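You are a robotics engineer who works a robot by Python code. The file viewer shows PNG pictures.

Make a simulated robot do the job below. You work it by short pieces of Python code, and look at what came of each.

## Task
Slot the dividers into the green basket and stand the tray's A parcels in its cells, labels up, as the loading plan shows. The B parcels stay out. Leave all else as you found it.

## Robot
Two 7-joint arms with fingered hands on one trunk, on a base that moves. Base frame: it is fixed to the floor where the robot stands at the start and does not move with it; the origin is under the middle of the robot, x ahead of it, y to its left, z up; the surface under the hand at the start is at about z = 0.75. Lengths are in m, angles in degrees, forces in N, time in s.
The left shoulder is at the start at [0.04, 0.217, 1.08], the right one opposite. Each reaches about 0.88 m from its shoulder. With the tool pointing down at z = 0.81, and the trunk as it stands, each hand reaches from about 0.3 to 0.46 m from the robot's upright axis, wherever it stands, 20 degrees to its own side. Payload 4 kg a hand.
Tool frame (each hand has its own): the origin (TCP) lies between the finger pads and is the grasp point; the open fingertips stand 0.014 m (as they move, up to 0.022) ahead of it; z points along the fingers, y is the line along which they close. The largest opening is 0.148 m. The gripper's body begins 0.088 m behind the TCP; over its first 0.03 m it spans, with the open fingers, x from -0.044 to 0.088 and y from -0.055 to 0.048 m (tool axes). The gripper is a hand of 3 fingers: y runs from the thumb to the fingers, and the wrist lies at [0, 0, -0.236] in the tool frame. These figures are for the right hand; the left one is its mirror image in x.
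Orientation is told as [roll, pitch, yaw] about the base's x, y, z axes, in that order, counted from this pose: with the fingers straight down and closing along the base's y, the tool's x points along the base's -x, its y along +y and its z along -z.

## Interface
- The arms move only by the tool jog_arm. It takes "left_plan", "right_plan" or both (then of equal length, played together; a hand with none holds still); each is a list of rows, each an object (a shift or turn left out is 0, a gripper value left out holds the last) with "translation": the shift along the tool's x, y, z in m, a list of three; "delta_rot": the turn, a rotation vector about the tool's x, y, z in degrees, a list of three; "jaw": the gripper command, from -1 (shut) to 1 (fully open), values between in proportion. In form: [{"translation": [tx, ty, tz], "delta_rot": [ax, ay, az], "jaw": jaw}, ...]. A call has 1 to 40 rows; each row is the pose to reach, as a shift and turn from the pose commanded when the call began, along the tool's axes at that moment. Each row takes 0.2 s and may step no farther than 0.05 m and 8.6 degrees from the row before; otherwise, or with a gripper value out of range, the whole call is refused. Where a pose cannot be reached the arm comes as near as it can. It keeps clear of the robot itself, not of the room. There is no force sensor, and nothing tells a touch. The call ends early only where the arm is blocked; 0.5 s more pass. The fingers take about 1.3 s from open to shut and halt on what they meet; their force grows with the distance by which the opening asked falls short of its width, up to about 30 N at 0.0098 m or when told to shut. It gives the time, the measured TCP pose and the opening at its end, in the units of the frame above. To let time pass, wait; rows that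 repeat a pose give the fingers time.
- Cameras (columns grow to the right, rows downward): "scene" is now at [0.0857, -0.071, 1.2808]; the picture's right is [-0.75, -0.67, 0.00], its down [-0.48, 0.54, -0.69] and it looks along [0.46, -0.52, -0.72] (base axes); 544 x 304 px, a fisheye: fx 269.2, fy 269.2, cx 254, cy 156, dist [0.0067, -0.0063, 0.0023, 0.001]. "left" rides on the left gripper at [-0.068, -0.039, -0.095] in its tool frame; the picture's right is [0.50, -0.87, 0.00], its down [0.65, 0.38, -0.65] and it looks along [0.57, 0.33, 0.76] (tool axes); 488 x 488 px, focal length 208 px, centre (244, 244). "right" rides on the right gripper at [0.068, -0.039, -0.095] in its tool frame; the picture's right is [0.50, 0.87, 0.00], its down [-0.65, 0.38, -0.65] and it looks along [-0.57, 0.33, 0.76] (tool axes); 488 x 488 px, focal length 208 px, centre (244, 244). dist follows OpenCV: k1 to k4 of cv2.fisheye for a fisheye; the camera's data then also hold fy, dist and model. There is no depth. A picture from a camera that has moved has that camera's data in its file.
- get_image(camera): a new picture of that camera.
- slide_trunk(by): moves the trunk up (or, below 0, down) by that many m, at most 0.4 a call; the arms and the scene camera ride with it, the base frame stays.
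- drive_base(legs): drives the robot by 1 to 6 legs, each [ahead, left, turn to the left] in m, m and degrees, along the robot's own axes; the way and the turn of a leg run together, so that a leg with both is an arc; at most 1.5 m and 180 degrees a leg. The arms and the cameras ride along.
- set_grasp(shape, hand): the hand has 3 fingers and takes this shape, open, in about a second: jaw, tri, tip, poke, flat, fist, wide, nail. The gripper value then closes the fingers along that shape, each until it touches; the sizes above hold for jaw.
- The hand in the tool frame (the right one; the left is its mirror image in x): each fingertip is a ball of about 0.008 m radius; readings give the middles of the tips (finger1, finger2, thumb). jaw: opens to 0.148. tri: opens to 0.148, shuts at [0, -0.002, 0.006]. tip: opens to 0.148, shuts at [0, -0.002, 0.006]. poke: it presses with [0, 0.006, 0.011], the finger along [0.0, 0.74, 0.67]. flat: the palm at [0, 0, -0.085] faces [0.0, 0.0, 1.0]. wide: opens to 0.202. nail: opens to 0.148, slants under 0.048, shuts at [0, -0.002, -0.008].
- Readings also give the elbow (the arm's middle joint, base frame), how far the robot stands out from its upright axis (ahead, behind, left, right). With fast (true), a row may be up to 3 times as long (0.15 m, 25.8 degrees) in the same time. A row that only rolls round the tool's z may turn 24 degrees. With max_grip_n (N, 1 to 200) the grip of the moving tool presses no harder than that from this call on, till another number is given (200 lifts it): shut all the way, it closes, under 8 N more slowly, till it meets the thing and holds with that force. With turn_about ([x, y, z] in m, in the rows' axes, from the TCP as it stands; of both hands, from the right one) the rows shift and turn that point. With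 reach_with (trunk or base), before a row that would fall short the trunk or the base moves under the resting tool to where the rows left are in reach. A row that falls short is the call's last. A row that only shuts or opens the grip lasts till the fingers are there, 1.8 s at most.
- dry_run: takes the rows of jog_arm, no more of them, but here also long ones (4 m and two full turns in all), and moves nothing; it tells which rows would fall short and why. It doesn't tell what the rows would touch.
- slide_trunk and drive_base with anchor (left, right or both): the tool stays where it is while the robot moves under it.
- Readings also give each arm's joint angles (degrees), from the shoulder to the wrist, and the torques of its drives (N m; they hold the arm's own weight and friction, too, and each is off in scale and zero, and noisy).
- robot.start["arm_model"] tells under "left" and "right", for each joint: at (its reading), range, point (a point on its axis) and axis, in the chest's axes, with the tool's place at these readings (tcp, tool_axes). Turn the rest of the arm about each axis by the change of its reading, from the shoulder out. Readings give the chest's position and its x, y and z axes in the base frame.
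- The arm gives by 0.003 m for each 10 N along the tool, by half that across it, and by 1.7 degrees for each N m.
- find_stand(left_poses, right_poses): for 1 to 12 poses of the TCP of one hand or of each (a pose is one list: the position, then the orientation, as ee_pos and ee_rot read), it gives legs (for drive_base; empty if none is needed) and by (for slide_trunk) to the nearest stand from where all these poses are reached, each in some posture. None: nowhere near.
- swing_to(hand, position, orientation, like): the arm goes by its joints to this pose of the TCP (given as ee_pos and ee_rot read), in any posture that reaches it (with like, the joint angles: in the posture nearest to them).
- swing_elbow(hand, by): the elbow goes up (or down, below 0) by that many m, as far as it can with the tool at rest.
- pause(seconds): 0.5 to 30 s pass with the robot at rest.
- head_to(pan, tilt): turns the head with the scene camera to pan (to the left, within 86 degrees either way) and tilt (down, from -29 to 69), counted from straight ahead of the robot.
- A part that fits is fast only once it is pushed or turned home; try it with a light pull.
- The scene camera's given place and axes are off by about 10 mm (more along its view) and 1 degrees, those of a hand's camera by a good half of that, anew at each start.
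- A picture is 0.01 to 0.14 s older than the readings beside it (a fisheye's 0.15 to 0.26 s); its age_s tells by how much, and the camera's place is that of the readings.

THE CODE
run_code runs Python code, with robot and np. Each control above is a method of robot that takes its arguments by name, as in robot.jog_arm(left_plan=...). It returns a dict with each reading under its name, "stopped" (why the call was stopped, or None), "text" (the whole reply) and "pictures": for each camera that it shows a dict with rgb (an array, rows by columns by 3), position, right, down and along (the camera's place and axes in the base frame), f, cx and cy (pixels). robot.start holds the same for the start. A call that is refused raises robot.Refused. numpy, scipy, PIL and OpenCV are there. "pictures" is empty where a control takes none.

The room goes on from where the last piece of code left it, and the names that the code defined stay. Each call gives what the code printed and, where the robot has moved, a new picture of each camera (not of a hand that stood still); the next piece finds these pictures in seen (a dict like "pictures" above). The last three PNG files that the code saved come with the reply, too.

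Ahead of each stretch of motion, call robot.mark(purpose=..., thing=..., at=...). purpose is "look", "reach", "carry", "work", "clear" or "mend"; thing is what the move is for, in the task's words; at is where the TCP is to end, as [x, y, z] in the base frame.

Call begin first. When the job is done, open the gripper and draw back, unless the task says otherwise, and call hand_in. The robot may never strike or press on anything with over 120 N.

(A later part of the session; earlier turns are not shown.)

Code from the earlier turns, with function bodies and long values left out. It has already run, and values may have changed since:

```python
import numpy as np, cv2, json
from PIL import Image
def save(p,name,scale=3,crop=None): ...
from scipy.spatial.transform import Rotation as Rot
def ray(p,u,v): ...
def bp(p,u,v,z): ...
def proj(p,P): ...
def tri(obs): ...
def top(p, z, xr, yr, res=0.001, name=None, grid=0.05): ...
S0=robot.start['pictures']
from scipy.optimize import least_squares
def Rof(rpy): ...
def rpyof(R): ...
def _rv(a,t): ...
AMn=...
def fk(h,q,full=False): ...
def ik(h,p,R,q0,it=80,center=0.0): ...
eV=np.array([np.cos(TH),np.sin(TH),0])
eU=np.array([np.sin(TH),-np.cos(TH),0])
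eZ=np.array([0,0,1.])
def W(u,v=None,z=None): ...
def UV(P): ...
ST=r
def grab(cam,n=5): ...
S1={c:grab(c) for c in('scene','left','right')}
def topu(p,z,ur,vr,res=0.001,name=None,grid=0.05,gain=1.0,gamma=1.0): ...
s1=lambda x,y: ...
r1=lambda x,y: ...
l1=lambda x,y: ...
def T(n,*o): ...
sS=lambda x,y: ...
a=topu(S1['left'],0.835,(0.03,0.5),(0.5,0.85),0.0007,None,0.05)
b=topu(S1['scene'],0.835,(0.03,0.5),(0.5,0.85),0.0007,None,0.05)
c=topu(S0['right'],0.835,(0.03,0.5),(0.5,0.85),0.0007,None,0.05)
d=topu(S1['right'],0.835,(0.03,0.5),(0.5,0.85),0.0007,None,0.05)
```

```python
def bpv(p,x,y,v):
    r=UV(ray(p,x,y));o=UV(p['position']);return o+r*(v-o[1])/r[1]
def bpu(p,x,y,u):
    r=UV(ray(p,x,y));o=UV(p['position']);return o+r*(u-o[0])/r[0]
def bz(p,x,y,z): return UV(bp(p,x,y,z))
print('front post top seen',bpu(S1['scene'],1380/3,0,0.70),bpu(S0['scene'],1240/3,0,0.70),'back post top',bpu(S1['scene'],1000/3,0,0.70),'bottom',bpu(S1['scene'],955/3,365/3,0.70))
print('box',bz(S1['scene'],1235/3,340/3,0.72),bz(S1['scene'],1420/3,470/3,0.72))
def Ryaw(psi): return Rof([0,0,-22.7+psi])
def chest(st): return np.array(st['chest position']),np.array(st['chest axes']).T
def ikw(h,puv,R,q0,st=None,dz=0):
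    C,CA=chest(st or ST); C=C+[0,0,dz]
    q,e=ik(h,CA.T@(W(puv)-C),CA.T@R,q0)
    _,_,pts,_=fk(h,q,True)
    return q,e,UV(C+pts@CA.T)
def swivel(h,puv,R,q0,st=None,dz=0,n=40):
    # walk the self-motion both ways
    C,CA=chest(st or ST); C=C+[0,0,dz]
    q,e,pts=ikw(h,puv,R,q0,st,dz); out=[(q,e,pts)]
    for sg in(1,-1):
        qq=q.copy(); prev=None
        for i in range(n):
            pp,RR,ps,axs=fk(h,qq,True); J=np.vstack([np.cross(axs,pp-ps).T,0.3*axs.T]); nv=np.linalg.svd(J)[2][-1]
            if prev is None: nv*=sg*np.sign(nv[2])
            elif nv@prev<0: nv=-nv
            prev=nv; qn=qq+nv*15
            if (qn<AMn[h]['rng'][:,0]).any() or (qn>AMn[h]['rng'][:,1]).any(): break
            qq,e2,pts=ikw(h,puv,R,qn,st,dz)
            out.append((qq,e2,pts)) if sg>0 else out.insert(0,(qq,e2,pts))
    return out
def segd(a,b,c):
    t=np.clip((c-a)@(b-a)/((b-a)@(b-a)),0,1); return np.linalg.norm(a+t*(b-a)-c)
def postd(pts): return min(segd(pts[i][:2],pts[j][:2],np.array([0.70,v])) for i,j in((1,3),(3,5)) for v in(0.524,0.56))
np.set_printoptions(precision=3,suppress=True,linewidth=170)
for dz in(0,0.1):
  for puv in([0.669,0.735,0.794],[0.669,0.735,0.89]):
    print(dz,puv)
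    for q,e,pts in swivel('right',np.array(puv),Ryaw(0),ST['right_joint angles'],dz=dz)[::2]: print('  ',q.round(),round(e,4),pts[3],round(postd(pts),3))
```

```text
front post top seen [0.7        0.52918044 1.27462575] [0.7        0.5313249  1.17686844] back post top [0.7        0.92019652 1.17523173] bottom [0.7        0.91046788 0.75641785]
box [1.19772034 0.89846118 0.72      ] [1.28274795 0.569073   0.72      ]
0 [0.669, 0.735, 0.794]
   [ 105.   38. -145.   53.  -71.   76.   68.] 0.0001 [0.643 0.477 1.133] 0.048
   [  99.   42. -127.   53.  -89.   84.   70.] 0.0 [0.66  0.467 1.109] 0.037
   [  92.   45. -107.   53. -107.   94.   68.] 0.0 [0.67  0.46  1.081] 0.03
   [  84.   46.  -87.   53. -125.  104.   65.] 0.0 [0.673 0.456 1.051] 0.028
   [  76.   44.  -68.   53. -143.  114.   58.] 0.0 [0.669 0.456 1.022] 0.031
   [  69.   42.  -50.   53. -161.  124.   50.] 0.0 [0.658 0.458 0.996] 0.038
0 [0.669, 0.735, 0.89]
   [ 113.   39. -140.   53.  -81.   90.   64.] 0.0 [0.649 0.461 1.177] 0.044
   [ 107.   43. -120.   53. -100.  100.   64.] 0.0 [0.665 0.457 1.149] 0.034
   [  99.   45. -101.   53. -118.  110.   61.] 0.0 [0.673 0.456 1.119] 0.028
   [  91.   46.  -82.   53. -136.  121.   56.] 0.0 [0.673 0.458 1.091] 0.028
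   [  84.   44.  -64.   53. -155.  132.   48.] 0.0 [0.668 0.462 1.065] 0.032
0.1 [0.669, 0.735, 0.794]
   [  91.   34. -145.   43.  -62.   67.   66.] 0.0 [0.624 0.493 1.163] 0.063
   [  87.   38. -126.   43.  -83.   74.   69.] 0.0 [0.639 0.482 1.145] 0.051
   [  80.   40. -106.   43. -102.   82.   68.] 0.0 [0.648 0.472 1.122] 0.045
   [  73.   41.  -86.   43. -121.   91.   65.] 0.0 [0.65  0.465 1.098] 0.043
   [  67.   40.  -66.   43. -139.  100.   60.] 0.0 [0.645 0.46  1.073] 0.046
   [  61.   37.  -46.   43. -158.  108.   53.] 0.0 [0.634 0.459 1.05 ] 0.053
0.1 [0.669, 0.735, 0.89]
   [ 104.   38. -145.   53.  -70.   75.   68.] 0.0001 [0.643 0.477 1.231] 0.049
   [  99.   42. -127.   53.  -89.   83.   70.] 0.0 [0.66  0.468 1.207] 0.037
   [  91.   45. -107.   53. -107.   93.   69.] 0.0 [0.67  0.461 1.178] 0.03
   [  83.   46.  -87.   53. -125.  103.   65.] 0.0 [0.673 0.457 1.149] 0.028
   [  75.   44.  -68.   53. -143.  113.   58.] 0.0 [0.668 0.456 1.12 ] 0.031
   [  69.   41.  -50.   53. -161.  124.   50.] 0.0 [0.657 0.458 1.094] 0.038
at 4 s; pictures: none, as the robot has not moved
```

```python
def tang(p,x,y,base,head):
    o=np.array(p['position'])[:2]-np.array(base); r=ray(p,x/2.5,y/2.5); n=np.array([-r[1],r[0]]); n/=np.linalg.norm(n)
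    d=n@o
    if d<0: n,d=-n,-d
    t=-(o@r[:2])/(r[:2]@r[:2])
    return 'normal %.0f d %.3f z %.2f'%(np.degrees(np.arctan2(n[1],n[0]))-head,d,p['position'][2]+t*r[2])
b1=ST['robot x, y, heading'][:2]
for x,y in((567,690),(560,800),(553,900),(820,590),(870,700),(905,770)): print('L1',tang(S1['left'],x,y,b1,-22.8))
for x,y in((900,365),(1150,555),(1215,595)): print('R1',tang(S1['right'],x,y,b1,-22.8))
for x,y in((578,500),(566,720),(775,490),(850,660),(905,770)): print('L0',tang(S0['left'],x,y,(0,0),0))
def fake(u,v,hd,dz=0):
    R=Rot.from_euler('z',-22.7+hd,degrees=True).as_matrix()
    return {'chest position':W(u,v,1.079+dz)+R@np.array([0.005,0,0]),'chest axes':R.T}
for b in((0.08,0.145,25),(0.10,0.15,20),(0.12,0.155,10),(0.13,0.16,0),(0.11,0.16,10),(0.09,0.15,20)):
    st=fake(*b); print(b)
    for puv,psi in(([0.669,0.735,0.794],0),([0.669,0.735,0.87],0),([0.64,0.735,0.86],0),([0.596,0.735,0.89],0),([0.244,0.60,0.79],90),([0.244,0.60,0.90],90)):
        sw=swivel('right',np.array(puv),Ryaw(psi),ST['right_joint angles'],st)
        k=int(np.argmin([postd(s[2]) for s in sw])) if psi==0 else len(sw)//2
        q,e,pts=sw[k]; print('   ',puv,q.round(),round(e,4),pts[3],round(postd(pts),3))
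```

```text
L1 normal 54 d 0.224 z 0.63
L1 normal 54 d 0.222 z 0.78
L1 normal 54 d 0.221 z 0.88
L1 normal -87 d 0.157 z 0.49
L1 normal -88 d 0.154 z 0.69
L1 normal -87 d 0.155 z 0.78
R1 normal 2 d 0.220 z 0.30
R1 normal 1 d 0.228 z 0.73
R1 normal 2 d 0.225 z 0.78
L0 normal 53 d 0.233 z 0.13
L0 normal 54 d 0.222 z 0.67
L0 normal -87 d 0.165 z 0.20
L0 normal -88 d 0.155 z 0.63
L0 normal -87 d 0.157 z 0.78
(0.08, 0.145, 25)
    [0.669, 0.735, 0.794] [  47.   83.  -49.   43. -124.  103.   40.] 0.0 [0.558 0.48  1.052] 0.098
    [0.669, 0.735, 0.87] [ 111.   85. -110.   44. -127.  113.   36.] 0.0 [0.56  0.478 1.093] 0.097
    [0.64, 0.735, 0.86] [ 114.   88. -113.   54. -126.  112.   45.] 0.0 [0.568 0.465 1.088] 0.103
    [0.596, 0.735, 0.89] [ 147.   88. -140.   65. -132.  120.   51.] 0.0 [0.572 0.459 1.093] 0.119
    [0.244, 0.6, 0.79] [  70.   74.  -79.  131. -133.  106.   48.] 0.0 [0.514 0.531 1.043] 0.186
    [0.244, 0.6, 0.9] [  88.   74.  -76.  131. -125.  124.   40.] 0.0 [0.511 0.536 1.085] 0.189
(0.1, 0.15, 20)
    [0.669, 0.735, 0.794] [  71.   80.  -77.   49. -121.  101.   48.] 0.0 [0.588 0.469 1.058] 0.08
    [0.669, 0.735, 0.87] [ 102.   80. -102.   50. -126.  112.   43.] 0.0 [0.59  0.467 1.095] 0.079
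    [0.64, 0.735, 0.86] [  94.   82.  -92.   59. -127.  112.   50.] 0.0 [0.596 0.459 1.086] 0.087
    [0.596, 0.735, 0.89] [ 107.   82. -102.   69. -129.  118.   57.] 0.0 [0.597 0.457 1.099] 0.103
    [0.244, 0.6, 0.79] [  75.   63.  -83.  128. -134.  108.   50.] 0.0 [0.517 0.543 1.035] 0.183
    [0.244, 0.6, 0.9] [  98.   63.  -89.  128. -120.  116.   46.] 0.0 [0.517 0.546 1.11 ] 0.184
(0.12, 0.155, 10)
    [0.669, 0.735, 0.794] [  81.   65.  -86.   49. -122.  102.   52.] 0.0 [0.607 0.464 1.056] 0.069
    [0.669, 0.735, 0.87] [  92.   66.  -88.   49. -130.  115.   46.] 0.0 [0.609 0.463 1.089] 0.068
    [0.64, 0.735, 0.86] [  90.   67.  -87.   58. -129.  113.   53.] 0.0 [0.613 0.457 1.083] 0.077
    [0.596, 0.735, 0.89] [  94.   67.  -88.   66. -131.  119.   59.] 0.0 [0.612 0.458 1.095] 0.091
    [0.244, 0.6, 0.79] [  86.   46.  -96.  120. -128.  101.   53.] 0.0 [0.515 0.544 1.06 ] 0.185
    [0.244, 0.6, 0.9] [  99.   46.  -91.  120. -118.  112.   47.] 0.0 [0.517 0.541 1.124] 0.184
(0.13, 0.16, 0)
    [0.669, 0.735, 0.794] [  84.   48.  -89.   39. -122.  102.   49.] 0.0 [0.595 0.467 1.054] 0.077
    [0.669, 0.735, 0.87] [  93.   48.  -92.   40. -125.  112.   45.] 0.0 [0.597 0.465 1.096] 0.075
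    [0.64, 0.735, 0.86] [  92.   50.  -91.   49. -126.  111.   53.] 0.0 [0.605 0.458 1.089] 0.081
    [0.596, 0.735, 0.89] [  95.   50.  -91.   58. -127.  116.   60.] 0.0 [0.605 0.457 1.104] 0.097
    [0.244, 0.6, 0.79] [  88.   32.  -98.  112. -125.   98.   51.] 0.0 [0.51  0.527 1.068] 0.19
    [0.244, 0.6, 0.9] [ 100.   32.  -93.  112. -116.  108.   45.] 0.0 [0.512 0.522 1.136] 0.188
(0.11, 0.16, 10)
    [0.669, 0.735, 0.794] [  81.   66.  -86.   48. -121.  102.   50.] 0.0 [0.599 0.466 1.056] 0.074
    [0.669, 0.735, 0.87] [  92.   66.  -87.   49. -130.  115.   44.] 0.0 [0.601 0.465 1.088] 0.073
    [0.64, 0.735, 0.86] [  90.   68.  -87.   57. -129.  114.   52.] 0.0 [0.606 0.458 1.083] 0.081
    [0.596, 0.735, 0.89] [  94.   68.  -87.   66. -131.  119.   58.] 0.0 [0.606 0.458 1.095] 0.096
    [0.244, 0.6, 0.79] [  86.   48.  -96.  122. -128.  101.   53.] 0.0 [0.515 0.543 1.06 ] 0.186
    [0.244, 0.6, 0.9] [  99.   48.  -91.  122. -118.  112.   47.] 0.0 [0.516 0.54  1.123] 0.184
(0.09, 0.15, 20)
    [0.669, 0.735, 0.794] [  72.   79.  -77.   46. -121.  102.   45.] 0.0 [0.575 0.473 1.057] 0.088
    [0.669, 0.735, 0.87] [ 102.   80. -102.   47. -125.  112.   40.] 0.0 [0.577 0.471 1.096] 0.087
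    [0.64, 0.735, 0.86] [  94.   82.  -92.   56. -127.  112.   48.] 0.0 [0.584 0.461 1.086] 0.094
    [0.596, 0.735, 0.89] [ 107.   82. -102.   67. -129.  118.   55.] 0.0 [0.587 0.457 1.098] 0.11
    [0.244, 0.6, 0.79] [  74.   65.  -82.  128. -134.  108.   48.] 0.0 [0.516 0.536 1.036] 0.185
    [0.244, 0.6, 0.9] [  90.   65.  -79.  128. -125.  123.   42.] 0.0 [0.513 0.542 1.089] 0.188
at 4 s; pictures: none, as the robot has not moved
```

```python
from scipy.interpolate import PchipInterpolator
def upd(r):
    global ST
    if 'left_ee_pos' in r: ST=r
    if r.get('stopped'): print('STOPPED:',r['stopped'])
    return r
def pose(h): return np.array(ST[h+'_ee_pos']),Rof(ST[h+'_ee_rot'])
def show(*hs):
    for h in hs or('left','right'):
        rp=rpyof(Rot.from_euler('z',22.7,degrees=True).as_matrix()@pose(h)[1])
        print(h,'uvz',np.round(UV(ST[h+'_ee_pos']),4).tolist(),'rpy_t',np.round(rp,1),'w',ST[h+'_gripper_width'],'elb',UV(ST[h+'_elbow']),'q',np.round(ST[h+'_joint angles']),'t',ST['clock'])
def drive_to(u,v,hd,**kw):
    x,y,h=ST['robot x, y, heading']; h=np.radians(h)
    d=W(u,v,0)[:2]-[x,y]; th=np.radians(-22.7+hd)-h; a=-(h+th/2)
    leg=np.array([[np.cos(a),-np.sin(a)],[np.sin(a),np.cos(a)]])@d/np.sinc(th/2/np.pi)
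    r=upd(robot.drive_base(legs=[[float(leg[0]),float(leg[1]),float(np.degrees(th))]],**kw))
    print('base',UV(np.r_[r['robot x, y, heading'][:2],0]),r['robot x, y, heading'][2]+22.7); return r
JAW={'left':1.0,'right':1.0}
def jawof(w): return float(np.clip(2*w/0.148-1,-1,1))
def curve(h,wps,vmax=0.04,wmax=7.5,ease=(1,1),n=None):
    """wps: (uvz, R or yaw or None, jaw or None); smooth path from the present pose"""
    p0,Rc=pose(h); P=[UV(p0)];Rs=[Rc];J=[JAW[h]]
    for w in wps:
        P.append(np.array(w[0],float)); R=w[1] if len(w)>1 else None
        Rs.append(Rs[-1] if R is None else (Ryaw(R) if np.isscalar(R) else R))
        J.append(J[-1] if len(w)<3 or w[2] is None else w[2])
    P=np.array(P); rv=[np.zeros(3)]
    for i in range(1,len(Rs)): rv.append(rv[-1]+Rot.from_matrix(Rs[i]@Rs[i-1].T).as_rotvec())
    rv=np.array(rv)
    seg=[max(np.linalg.norm(P[i+1]-P[i])/vmax,np.degrees(np.linalg.norm(rv[i+1]-rv[i]))/wmax,1e-3) for i in range(len(P)-1)]
    s=np.r_[0,np.cumsum(seg)]
    f=PchipInterpolator(s,np.c_[P,rv,J]); ss=np.linspace(0,s[-1],600); X=f(ss)
    dl=np.maximum(np.linalg.norm(np.diff(X[:,:3],axis=0),axis=1)/vmax,np.degrees(np.linalg.norm(np.diff(X[:,3:6],axis=0),axis=1))/wmax)+1e-9
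    l=np.r_[0,np.cumsum(dl)]; Lg=l[-1]; lm=(l[1:]+l[:-1])/2
    sp=np.ones_like(lm)
    if ease[0]: sp=np.minimum(sp,np.sqrt(0.08+lm/(1.0*ease[0])))
    if ease[1]: sp=np.minimum(sp,np.sqrt(0.05+(Lg-lm)/(1.0*ease[1])))
    t=np.r_[0,np.cumsum(dl/sp)]
    N=max(int(np.ceil(t[-1])),1) if n is None else n
    Y=f(np.interp(np.arange(1,N+1)/N*t[-1],t,ss))
    fix=Rot.from_matrix(Rs[-1]@(Rot.from_rotvec(rv[-1]).as_matrix()@Rc).T).as_rotvec()
    return [(y[:3],Rot.from_rotvec(fix*(i+1)/N).as_matrix()@Rot.from_rotvec(y[3:6]).as_matrix()@Rc,float(np.clip(y[6],-1,1))) for i,y in enumerate(Y)]
def rows(h,path):
    p0,Rc=pose(h)
    return [{'translation':(Rc.T@(W(p)-p0)).tolist(),'delta_rot':np.degrees(Rot.from_matrix(Rc.T@R).as_rotvec()).tolist(),'jaw':j} for p,R,j in path]
def play(left=None,right=None,dry=False,**kw):
    a={}; n=max(len(x) for x in(left,right) if x)
    for h,pa in(('left',left),('right',right)):
        if pa: pa=list(pa)+[pa[-1]]*(n-len(pa)); a[h+'_plan']=rows(h,pa)
    if dry: return robot.dry_run(**a)['text']
    r=upd(robot.jog_arm(**a,**kw))
    for h,pa in(('left',left),('right',right)):
        if pa: JAW[h]=pa[-1][2]; show(h)
    return r
robot.mark(purpose='reach',thing='grey divider',at=W(0.411,0.529,0.937).tolist())
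drive_to(0.095,0.148,12); show()
pl=curve('left',[([-0.01,0.665,0.97],120,1.0)])
pr=curve('right',[([0.457,0.735,0.885],0,jawof(0.045))])
print(len(pl),len(pr),play(pl,pr,dry=True))
```

```text
base [0.094 0.146 0.   ] 11.799999999999999
left uvz [0.0843, 0.6459, 0.9766] rpy_t [ 0.2  0.1 11.9] w 0.1479 elb [-0.147  0.484  1.203] q [ 110.   -3.  -96.   72. -104.  110.  -52.] t 5.8
right uvz [0.4125, 0.5256, 0.9365] rpy_t [ 0.2  0.1 11.9] w 0.1476 elb [0.63  0.383 1.074] q [  68.   80.  -43.  132. -132.  144.   86.] t 5.8
16 7 every row is in reach
left fingertips at the last pose, as now bent (base frame): [[0.567, -0.18, 0.965], [0.585, -0.321, 0.966], [0.698, -0.235, 0.965]]
right fingertips at the last pose, as now bent (base frame): [[0.452, -0.638, 0.881], [0.583, -0.693, 0.881], [0.47, -0.779, 0.882]]
at 6 s; pictures: scene, right, left
```

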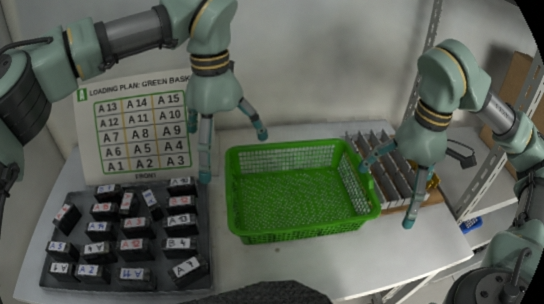

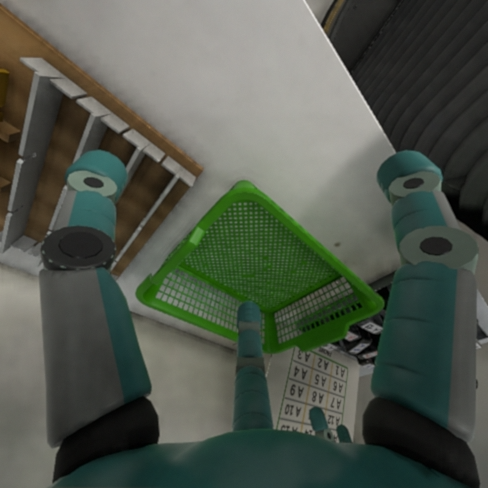

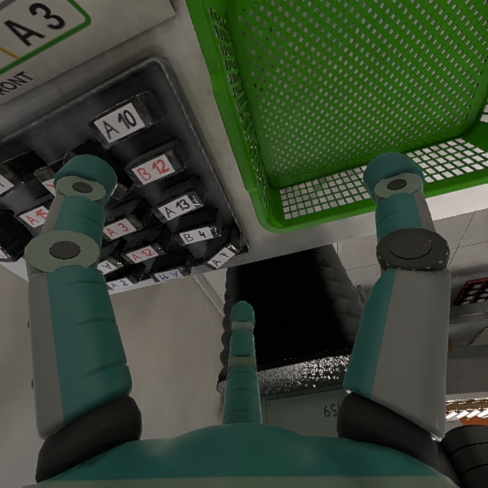

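```python
S2={c:grab(c) for c in('scene','left','right')}
robot.mark(purpose='reach',thing='grey divider',at=W(0.457,0.735,0.885).tolist())
pl=curve('left',[([-0.01,0.665,0.97],120,1.0)])
pr=curve('right',[([0.457,0.735,0.885],0,jawof(0.04))],n=12)
r=play(pl,pr)
print(r['right_fingertips'])
S3={c:grab(c) for c in('scene','left','right')}
save(S3['right'],'b.png',2.5); save(S3['left'],'c.png',2.5); save(S2['scene'],'a.png',7,(30,70,230,300))
```

```text
left uvz [-0.0122, 0.6648, 0.969] rpy_t [ -0.1  -0.1 119.9] w 0.1479 elb [-0.225  0.48   1.179] q [ 105.    9.  -91.   76. -115.  116.   47.] t 10.3
right uvz [0.4548, 0.7347, 0.8877] rpy_t [0.  0.  0.1] w 0.04 elb [0.561 0.481 1.062] q [  81.   63.  -66.   83. -145.  132.   72.] t 10.3
[[0.0236, 0.0138, 0.0064], [-0.0242, 0.014, 0.0061], [0.0001, -0.0278, 0.0061]]
at 10 s; pictures: scene, right, left, b.png, c.png, a.png
```

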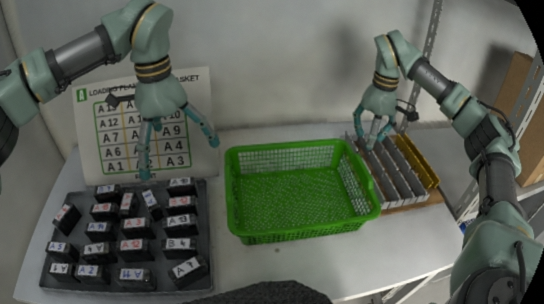

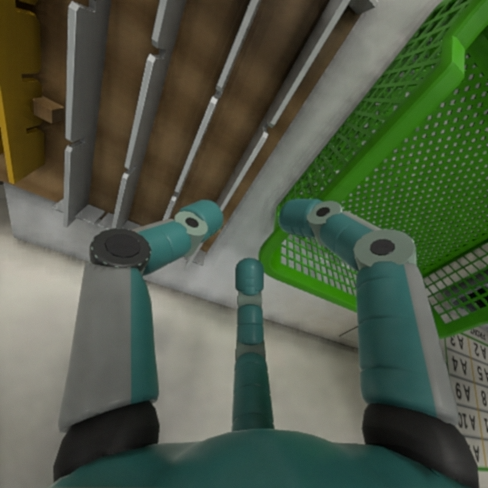

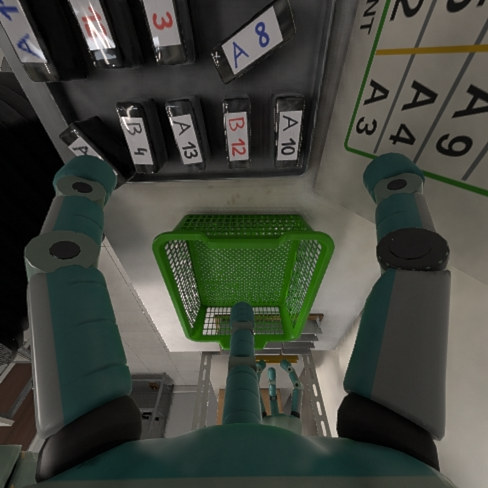

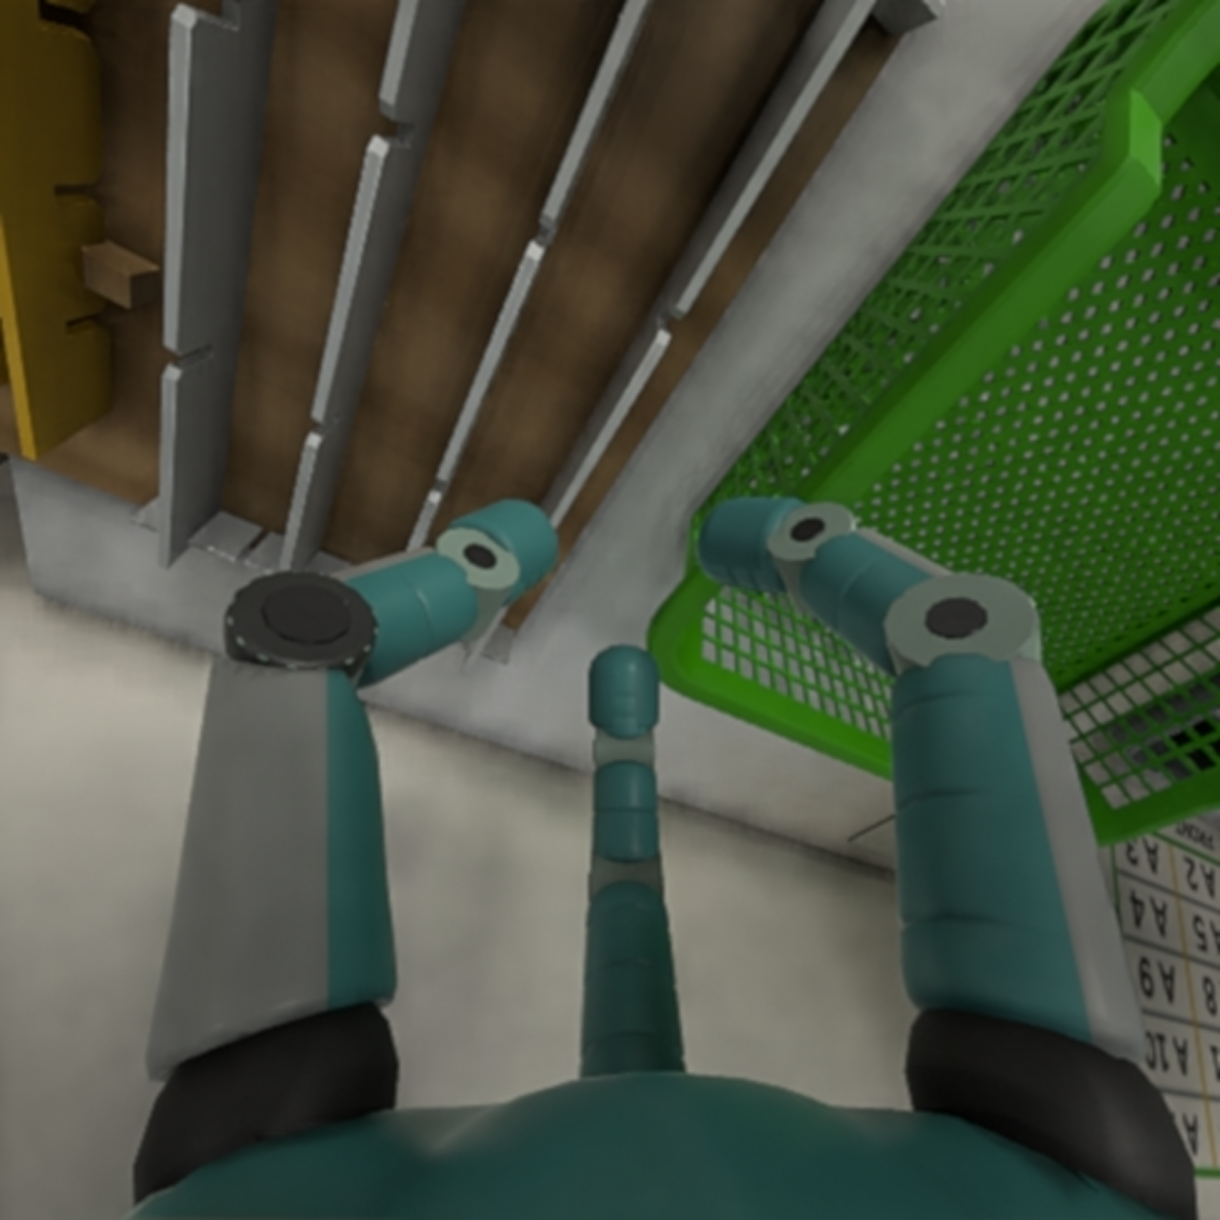

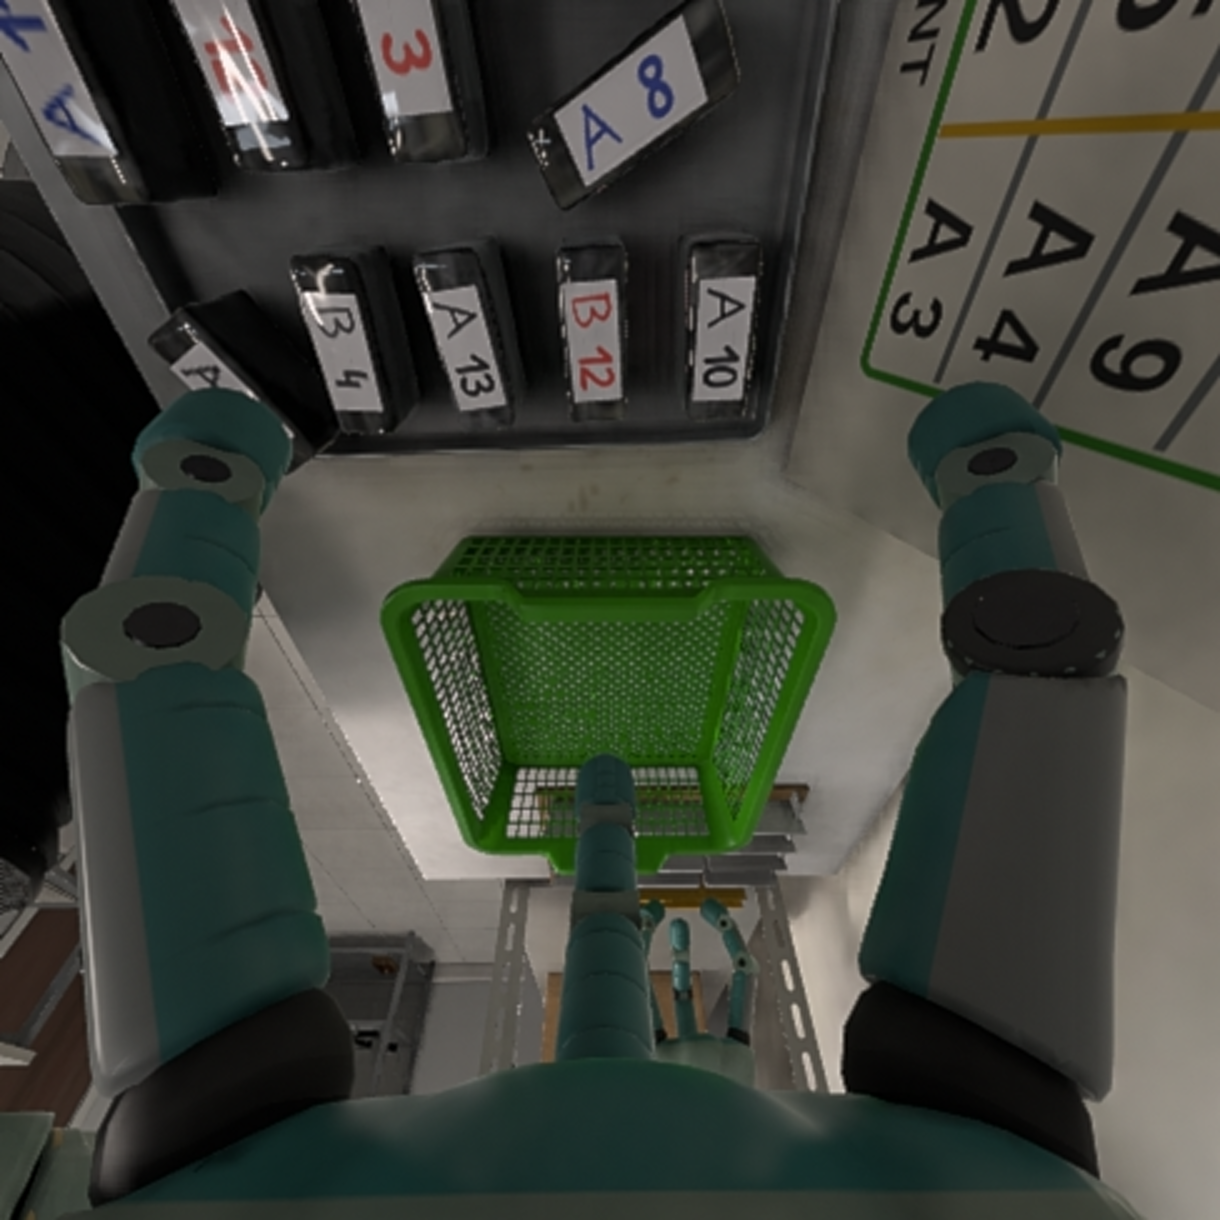

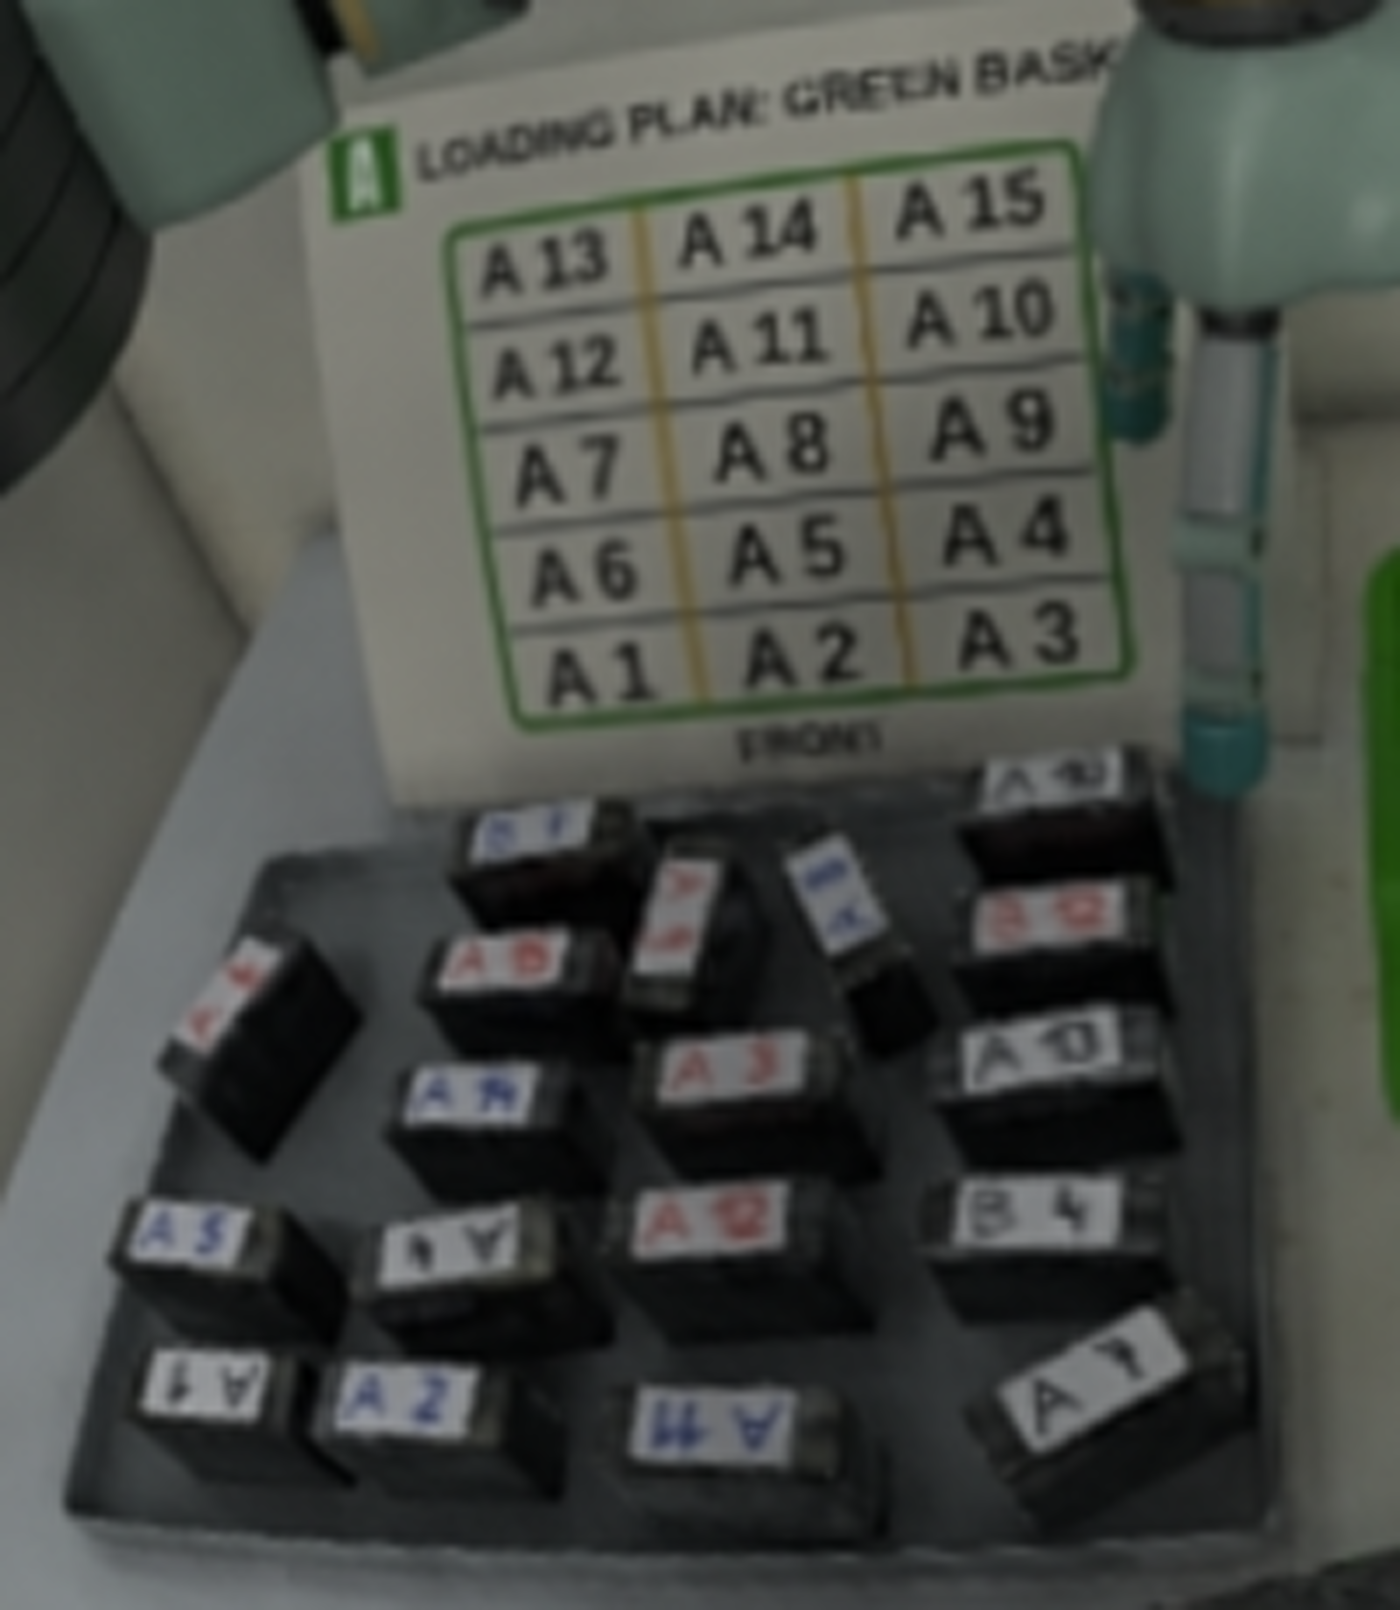

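```python
a=[topu(p,0.753,(0.08,0.41),(0.54,0.79),0.0005,None,0.05,gamma=0.7) for p in(S1['left'],S2['left'],S2['right'],S3['right'],S3['left'],S0['right'])]
Image.fromarray(np.vstack([np.hstack(a[0:2]),np.hstack(a[2:4]),np.hstack(a[4:6])])).save('t.png')
a=[topu(p,0.80,(0.42,0.70),(0.57,0.90),0.0004,None,0.05,gamma=0.8) for p in(S3['right'],S2['right'])]
Image.fromarray(np.hstack(a)).save('t2.png')
```

```text
at 10 s; pictures: t.png, t2.png
```

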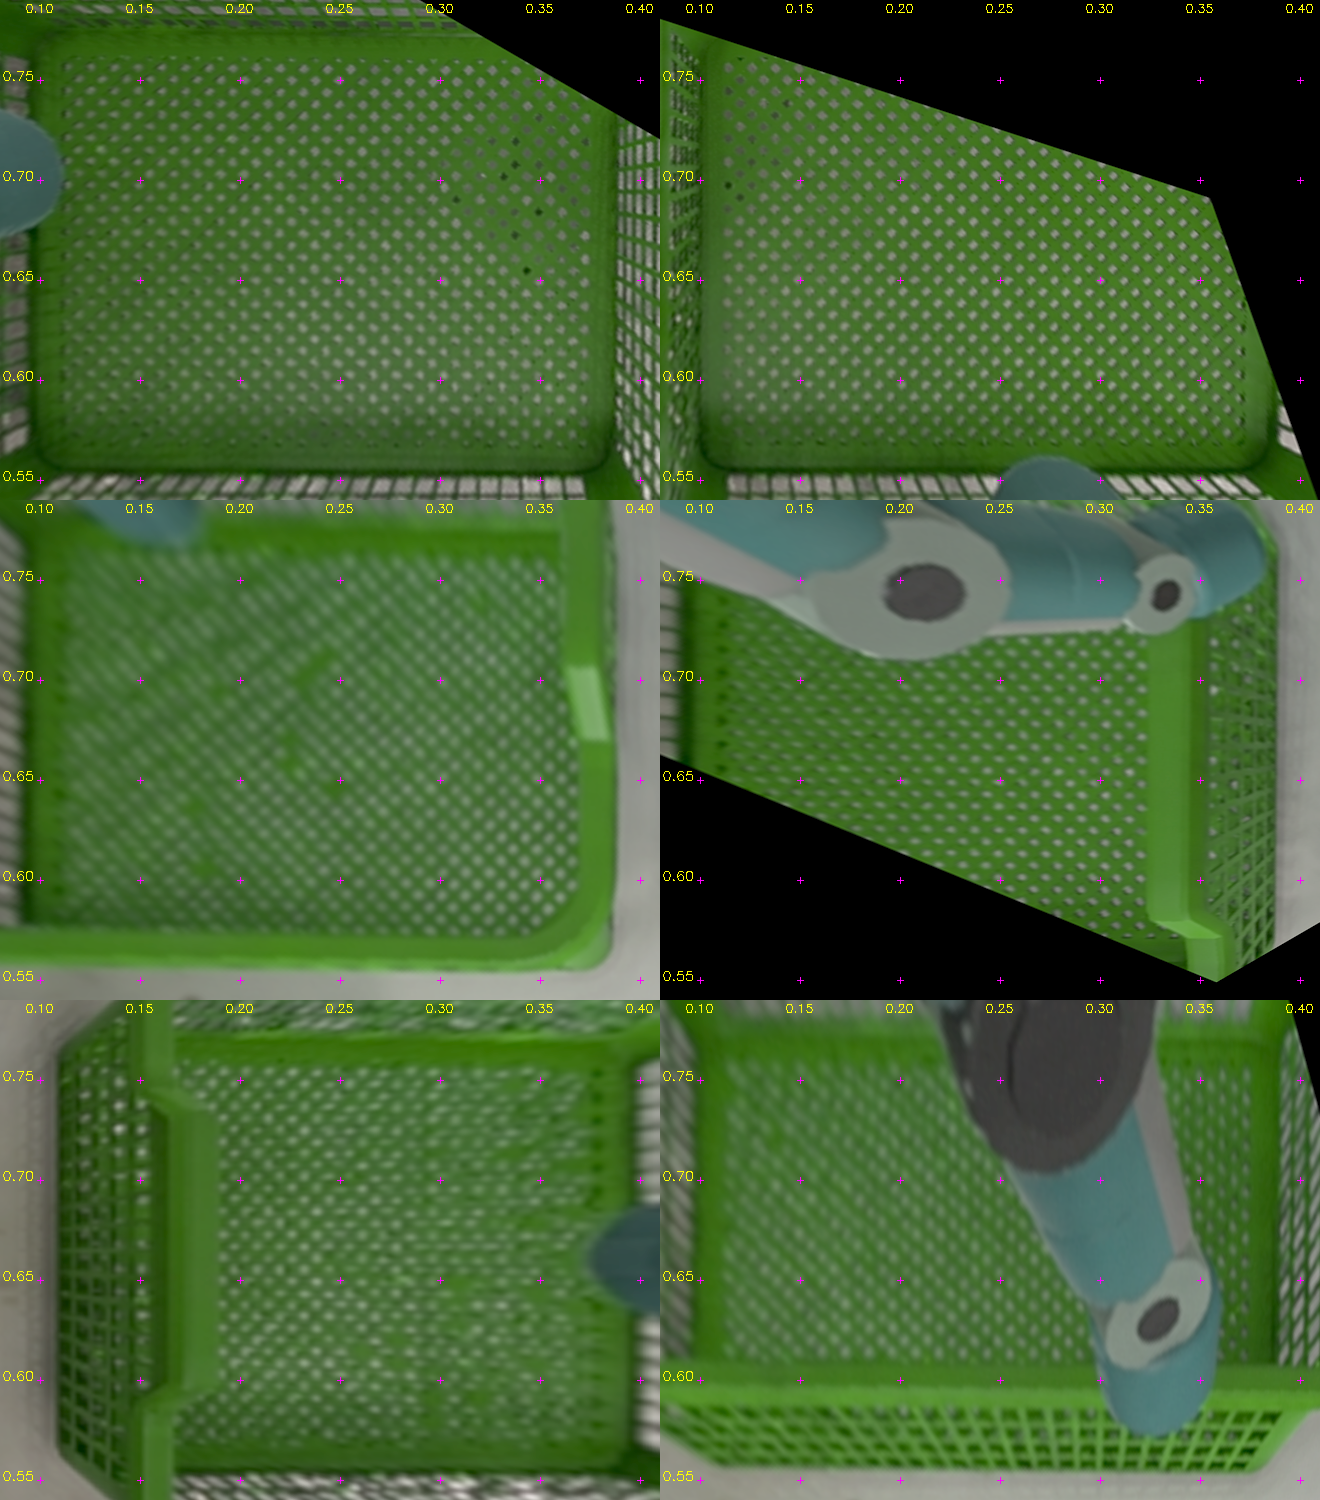

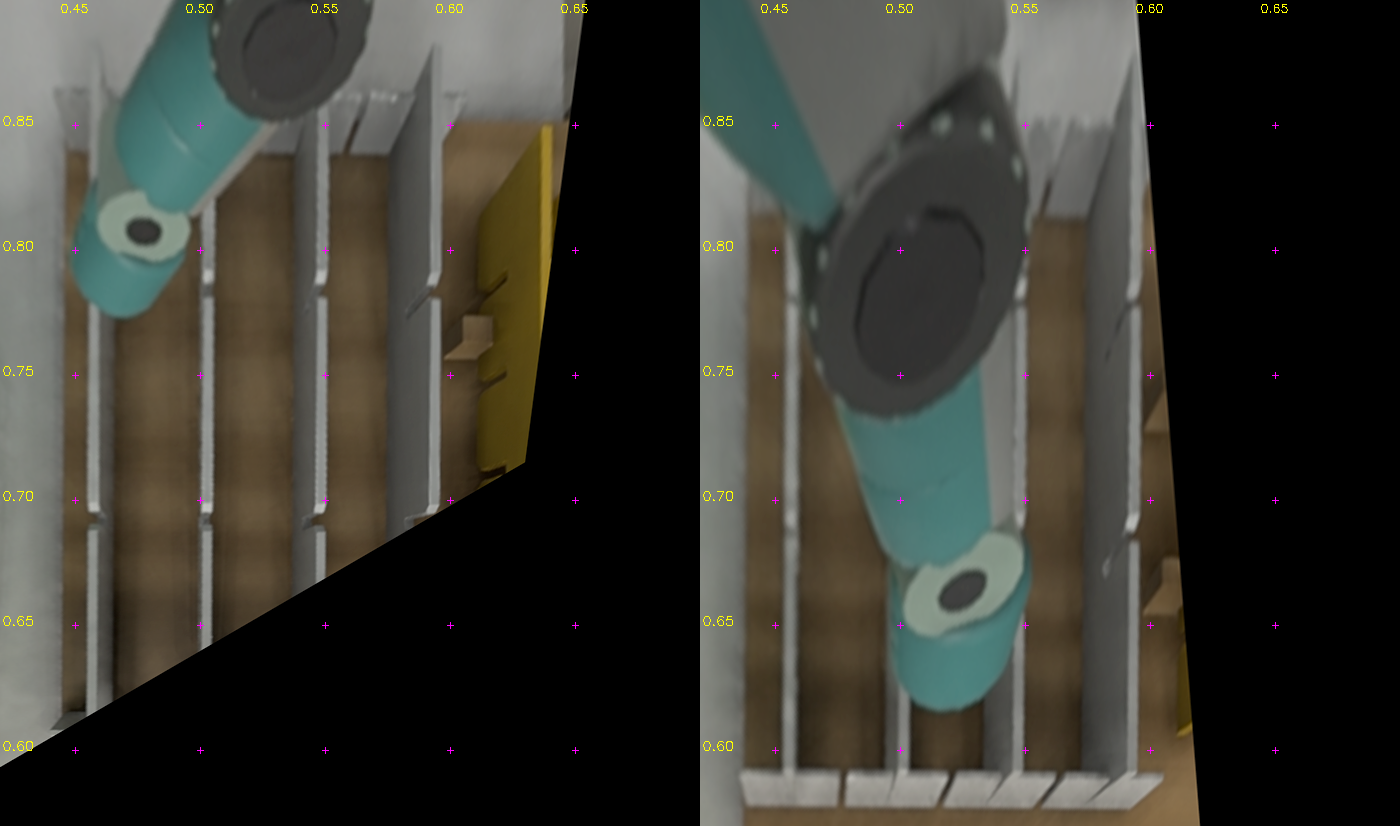

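```python
from scipy import ndimage as ndi
def blobs(p,ur,vr,z=0.753,res=0.0004,thr=3.0):
    im=topu(p,z,ur,vr,res,None,0).astype(np.float32)
    b=im[...,2]*0.6+im[...,0]*0.4
    d=cv2.GaussianBlur(b,(0,0),0.0012/res)-cv2.GaussianBlur(b,(0,0),0.003/res)
    g=cv2.GaussianBlur(im,(0,0),0.004/res); green=(g[...,1]>1.22*g[...,0])&(g[...,1]>1.45*g[...,2])
    mx=(d==ndi.maximum_filter(d,size=int(0.006/res)))&(d>thr)&green
    out=[]
    for i,j in zip(*np.nonzero(mx)):
        if 1<i<d.shape[0]-2 and 1<j<d.shape[1]-2:
            di=0.5*(d[i-1,j]-d[i+1,j])/(d[i-1,j]-2*d[i,j]+d[i+1,j]); dj=0.5*(d[i,j-1]-d[i,j+1])/(d[i,j-1]-2*d[i,j]+d[i,j+1])
            out.append([ur[0]+(j+dj+0.5)*res,vr[1]-(i+di+0.5)*res])
    return np.array(out)
def grow(B,seed,h=0.0058):
    k=np.argmin(np.linalg.norm(B-seed,axis=1)); o=B[k]
    Hm=np.array([[1/h,0,-o[0]/h],[0,1/h,-o[1]/h],[0,0,1]])
    for rad in(0.02,0.035,0.06,0.09,0.13,0.2,0.4,0.4):
        q=np.c_[B,np.ones(len(B))]@Hm.T; q=q[:,:2]/q[:,2:]
        a=np.round((q[:,0]+q[:,1])/2); b=np.round((q[:,0]-q[:,1])/2); I=np.c_[a+b,a-b]
        ok=(np.linalg.norm(q-I,axis=1)<(0.35 if rad<0.3 else 0.2))&(np.linalg.norm(B-o,axis=1)<rad)
        if rad<0.05: Hm=np.vstack([np.linalg.lstsq(np.c_[B[ok],np.ones(ok.sum())],I[ok],rcond=None)[0].T,[0,0,1]])
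        else: Hm=cv2.findHomography(B[ok],I[ok],0)[0]
    return B[ok],I[ok].astype(int),Hm,np.linalg.norm(q-I,axis=1)[ok].mean()
LV={'L1':(S1['left'],(0.105,0.378),(0.563,0.766),(0.25,0.67)),'L2':(S2['left'],(0.105,0.378),(0.563,0.766),(0.2,0.66)),
    'R2':(S2['right'],(0.2,0.366),(0.575,0.70),(0.3,0.62)),'R3':(S3['right'],(0.112,0.32),(0.575,0.708),(0.27,0.66)),'L3':(S3['left'],(0.19,0.30),(0.57,0.765),(0.22,0.68))}
LAT={}
for k,(p,ur,vr,seed) in LV.items():
    B=blobs(p,ur,vr); Bo,I,Hm,e=grow(B,np.array(seed)); LAT[k]=(p,Bo,I)
    Hi=np.linalg.inv(Hm); f=lambda i,j:(Hi@[i,j,1])[:2]/(Hi@[i,j,1])[2]
    print(k,len(B),len(Bo),round(e,3),'i',I[:,0].min(),I[:,0].max(),'j',I[:,1].min(),I[:,1].max(),'o',f(0,0).round(4).tolist(),'du',((f(5,0)-f(-5,0))*100),'dv',((f(0,5)-f(0,-5))*100))
    print('    ',dict(zip(*[x.tolist() for x in np.unique(I[:,0],return_counts=True)])),dict(zip(*[x.tolist() for x in np.unique(I[:,1],return_counts=True)])))
```

```text
L1 734 709 0.035 i -23 21 j -16 16 o [0.2493, 0.6671] du [ 5.884 -0.045] dv [0.022 5.869]
     {-23: 16, -22: 16, -21: 16, -20: 16, -19: 16, -18: 16, -17: 16, -16: 16, -15: 16, -14: 17, -13: 16, -12: 17, -11: 16, -10: 17, -9: 16, -8: 17, -7: 16, -6: 17, -5: 16, -4: 16, -3: 16, -2: 15, -1: 16, 0: 16, 1: 16, 2: 16, 3: 16, 4: 16, 5: 16, 6: 16, 7: 16, 8: 16, 9: 16, 10: 15, 11: 16, 12: 15, 13: 16, 14: 15, 15: 12, 16: 15, 17: 14, 18: 16, 19: 15, 20: 15, 21: 13} {-16: 20, -15: 23, -14: 22, -13: 23, -12: 22, -11: 23, -10: 22, -9: 23, -8: 22, -7: 23, -6: 22, -5: 23, -4: 22, -3: 23, -2: 21, -1: 23, 0: 22, 1: 22, 2: 22, 3: 21, 4: 21, 5: 23, 6: 20, 7: 21, 8: 22, 9: 21, 10: 22, 11: 23, 12: 22, 13: 22, 14: 21, 15: 21, 16: 6}
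L2 614 589 0.02 i -15 29 j -14 17 o [0.2016, 0.6559] du [ 5.838 -0.028] dv [0.039 5.843]
     {-15: 15, -14: 15, -13: 15, -12: 16, -11: 14, -10: 15, -9: 16, -8: 16, -7: 15, -6: 16, -5: 15, -4: 15, -3: 15, -2: 15, -1: 14, 0: 15, 1: 14, 2: 14, 3: 14, 4: 14, 5: 13, 6: 14, 7: 13, 8: 14, 9: 13, 10: 13, 11: 13, 12: 13, 13: 12, 14: 13, 15: 12, 16: 12, 17: 12, 18: 12, 19: 11, 20: 12, 21: 11, 22: 11, 23: 11, 24: 11, 25: 10, 26: 11, 27: 9, 28: 8, 29: 7} {-14: 22, -13: 23, -12: 22, -11: 23, -10: 22, -9: 23, -8: 22, -7: 23, -6: 22, -5: 23, -4: 22, -3: 23, -2: 22, -1: 23, 0: 22, 1: 22, 2: 21, 3: 22, 4: 21, 5: 21, 6: 20, 7: 19, 8: 18, 9: 15, 10: 15, 11: 14, 12: 12, 13: 9, 14: 7, 15: 7, 16: 5, 17: 4}
R2 265 259 0.063 i -17 10 j -6 14 o [0.3012, 0.6158] du [ 5.921 -0.074] dv [0.067 5.909]
     {-17: 1, -16: 9, -15: 9, -14: 10, -13: 7, -12: 7, -11: 8, -10: 7, -9: 9, -8: 10, -7: 10, -6: 10, -5: 10, -4: 10, -3: 10, -2: 10, -1: 10, 0: 10, 1: 10, 2: 10, 3: 10, 4: 10, 5: 10, 6: 11, 7: 10, 8: 11, 9: 10, 10: 10} {-6: 13, -5: 13, -4: 14, -3: 13, -2: 14, -1: 13, 0: 14, 1: 13, 2: 14, 3: 13, 4: 14, 5: 11, 6: 14, 7: 12, 8: 12, 9: 12, 10: 12, 11: 12, 12: 11, 13: 12, 14: 3}
R3 283 281 0.031 i -26 7 j -14 7 o [0.2734, 0.6603] du [ 5.926 -0.058] dv [0.057 5.901]
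     {-26: 5, -25: 5, -24: 5, -23: 6, -22: 6, -21: 6, -20: 6, -19: 7, -18: 6, -17: 7, -16: 7, -15: 7, -14: 7, -13: 8, -12: 8, -11: 8, -10: 8, -9: 9, -8: 8, -7: 9, -6: 9, -5: 9, -4: 9, -3: 10, -2: 10, -1: 10, 0: 10, 1: 11, 2: 10, 3: 11, 4: 11, 5: 11, 6: 11, 7: 11} {-14: 2, -13: 4, -12: 5, -11: 6, -10: 7, -9: 9, -8: 10, -7: 11, -6: 12, -5: 14, -4: 15, -3: 16, -2: 17, -1: 17, 0: 17, 1: 17, 2: 17, 3: 17, 4: 17, 5: 17, 6: 17, 7: 17}
L3 283 248 0.083 i -5 13 j -18 13 o [0.2204, 0.6784] du [ 5.852 -0.036] dv [0.002 5.824]
     {-5: 7, -4: 16, -3: 16, -2: 16, -1: 16, 0: 16, 1: 16, 2: 16, 3: 16, 4: 13, 5: 11, 6: 14, 7: 15, 8: 15, 9: 8, 10: 12, 11: 8, 12: 4, 13: 13} {-18: 8, -17: 7, -16: 8, -15: 7, -14: 7, -13: 7, -12: 8, -11: 8, -10: 7, -9: 8, -8: 8, -7: 9, -6: 8, -5: 8, -4: 7, -3: 7, -2: 9, -1: 9, 0: 8, 1: 8, 2: 7, 3: 8, 4: 7, 5: 8, 6: 7, 7: 8, 8: 8, 9: 8, 10: 8, 11: 8, 12: 7, 13: 8}
at 10 s; pictures: none, as the robot has not moved
```

```python
HP=0.00825/np.sqrt(2)
OFF={'L1':(-1,0),'L2':(7,2),'R2':(-10,9),'R3':(-5,2),'L3':(5,-2)}
def camR(p): 
    M=np.array([p['right'],p['down'],p['along']]).T; U,_,Vt=np.linalg.svd(M); return U@Vt
def adj(p,x):
    R=camR(p); q=dict(p); q['position']=np.array(p['position'])+R@x[:3]
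    R2=R@Rot.from_rotvec(x[3:6]).as_matrix(); q['right'],q['down'],q['along']=R2.T; return q
def latpts(I,b,hp=HP):
    c,s=np.cos(b[2]),np.sin(b[2]); u=b[0]+hp*(c*I[:,0]-s*I[:,1]); v=b[1]+hp*(s*I[:,0]+c*I[:,1])
    return u[:,None]*eU+v[:,None]*eV+b[3]*eZ
OBS={}
for k,(p,Bo,I) in LAT.items():
    px=proj(p,Bo[:,:1]*eU+Bo[:,1:]*eV+0.753*eZ); Ic=I-OFF[k]
    m=(np.abs(Ic[:,0])<=21)&(np.abs(Ic[:,1])<=15); OBS[k]=(p,px[m],Ic[m])
    b=[0.243,0.667,0,0.753]
    s=least_squares(lambda x:(proj(adj(p,x),latpts(Ic[m],b))-px[m]).ravel(),np.zeros(6),loss='soft_l1',f_scale=0.3)
    q=adj(p,s.x)
    print(k,'dpos mm (uvz)',(UV(q['position'])-UV(p['position']))*1000,'drot cam deg',np.degrees(s.x[3:]),'drot uvz',np.degrees(UV(camR(p)@s.x[3:])),'rms',np.sqrt(np.mean(s.fun**2)).round(3))
CAMN={'right':(np.array([0.068,-0.039,-0.095]),),'left':(np.array([-0.068,-0.039,-0.095]),)}
def tooltips(h,st): 
    return np.array(st[h+'_ee_pos'])+np.array(st[h+'_fingertips'])@Rof(st[h+'_ee_rot']).T
def overlay(p,pts,scale=4,crop=None,rad=None,col=(255,0,0),im=None):
    c=crop or(0,0,p['rgb'].shape[1],p['rgb'].shape[0])
    if im is None: im=cv2.resize(p['rgb'][c[1]:c[3],c[0]:c[2]],None,fx=scale,fy=scale,interpolation=cv2.INTER_CUBIC)
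    for P in pts:
        uv=(proj(p,P)-c[:2])*scale; cv2.drawMarker(im,tuple(np.round(uv).astype(int)),col,0,7,1)
        if rad:
            d=P-p['position']; d/=np.linalg.norm(d); a=np.cross(d,eZ+[0.01,0,0]); a/=np.linalg.norm(a); b=np.cross(d,a)
            t=np.linspace(0,2*np.pi,40); Cc=P+rad*(np.cos(t)[:,None]*a+np.sin(t)[:,None]*b)
            cv2.polylines(im,[np.round((proj(p,Cc)-c[:2])*scale).astype(np.int32)],True,col,1)
    return im
a=overlay(S3['right'],tooltips('right',ST),5,(80,170,400,320),0.008)
b=overlay(S3['left'],tooltips('left',ST),4,(44,130,444,340),0.008)
Image.fromarray(np.vstack([a,b])).save('t.png')
for h in('left','right'):
    p0,R=pose(h); print(h,R.T@(S3[h]['position']-p0)*1000, (R.T@camR(S3[h])).T)
```

```text
L1 dpos mm (uvz) [-2.664  3.938 -2.399] drot cam deg [-0.442  0.679 -0.006] drot uvz [-0.638 -0.219  0.45 ] rms 0.117
L2 dpos mm (uvz) [-1.957 -0.367 -1.721] drot cam deg [-0.027  0.572  0.047] drot uvz [-0.168 -0.431  0.34 ] rms 0.121
R2 dpos mm (uvz) [-1.261  2.167 -3.374] drot cam deg [ 0.075  0.284 -0.582] drot uvz [ 0.057 -0.172  0.626] rms 0.133
R3 dpos mm (uvz) [-4.624 -2.73  -2.037] drot cam deg [ 0.11   0.277 -0.528] drot uvz [-0.027 -0.172  0.581] rms 0.122
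L3 dpos mm (uvz) [-6.203 -3.474  1.221] drot cam deg [ 0.146  0.477 -0.049] drot uvz [0.33  0.145 0.349] rms 0.141
left [-67.75  -39.647 -94.613] [[ 0.499 -0.866 -0.001]
 [ 0.655  0.378 -0.654]
 [ 0.567  0.326  0.756]]
right [ 66.09  -38.992 -95.4  ] [[ 0.501  0.866 -0.   ]
 [-0.655  0.378 -0.654]
 [-0.566  0.328  0.756]]
at 10 s; pictures: t.png
```

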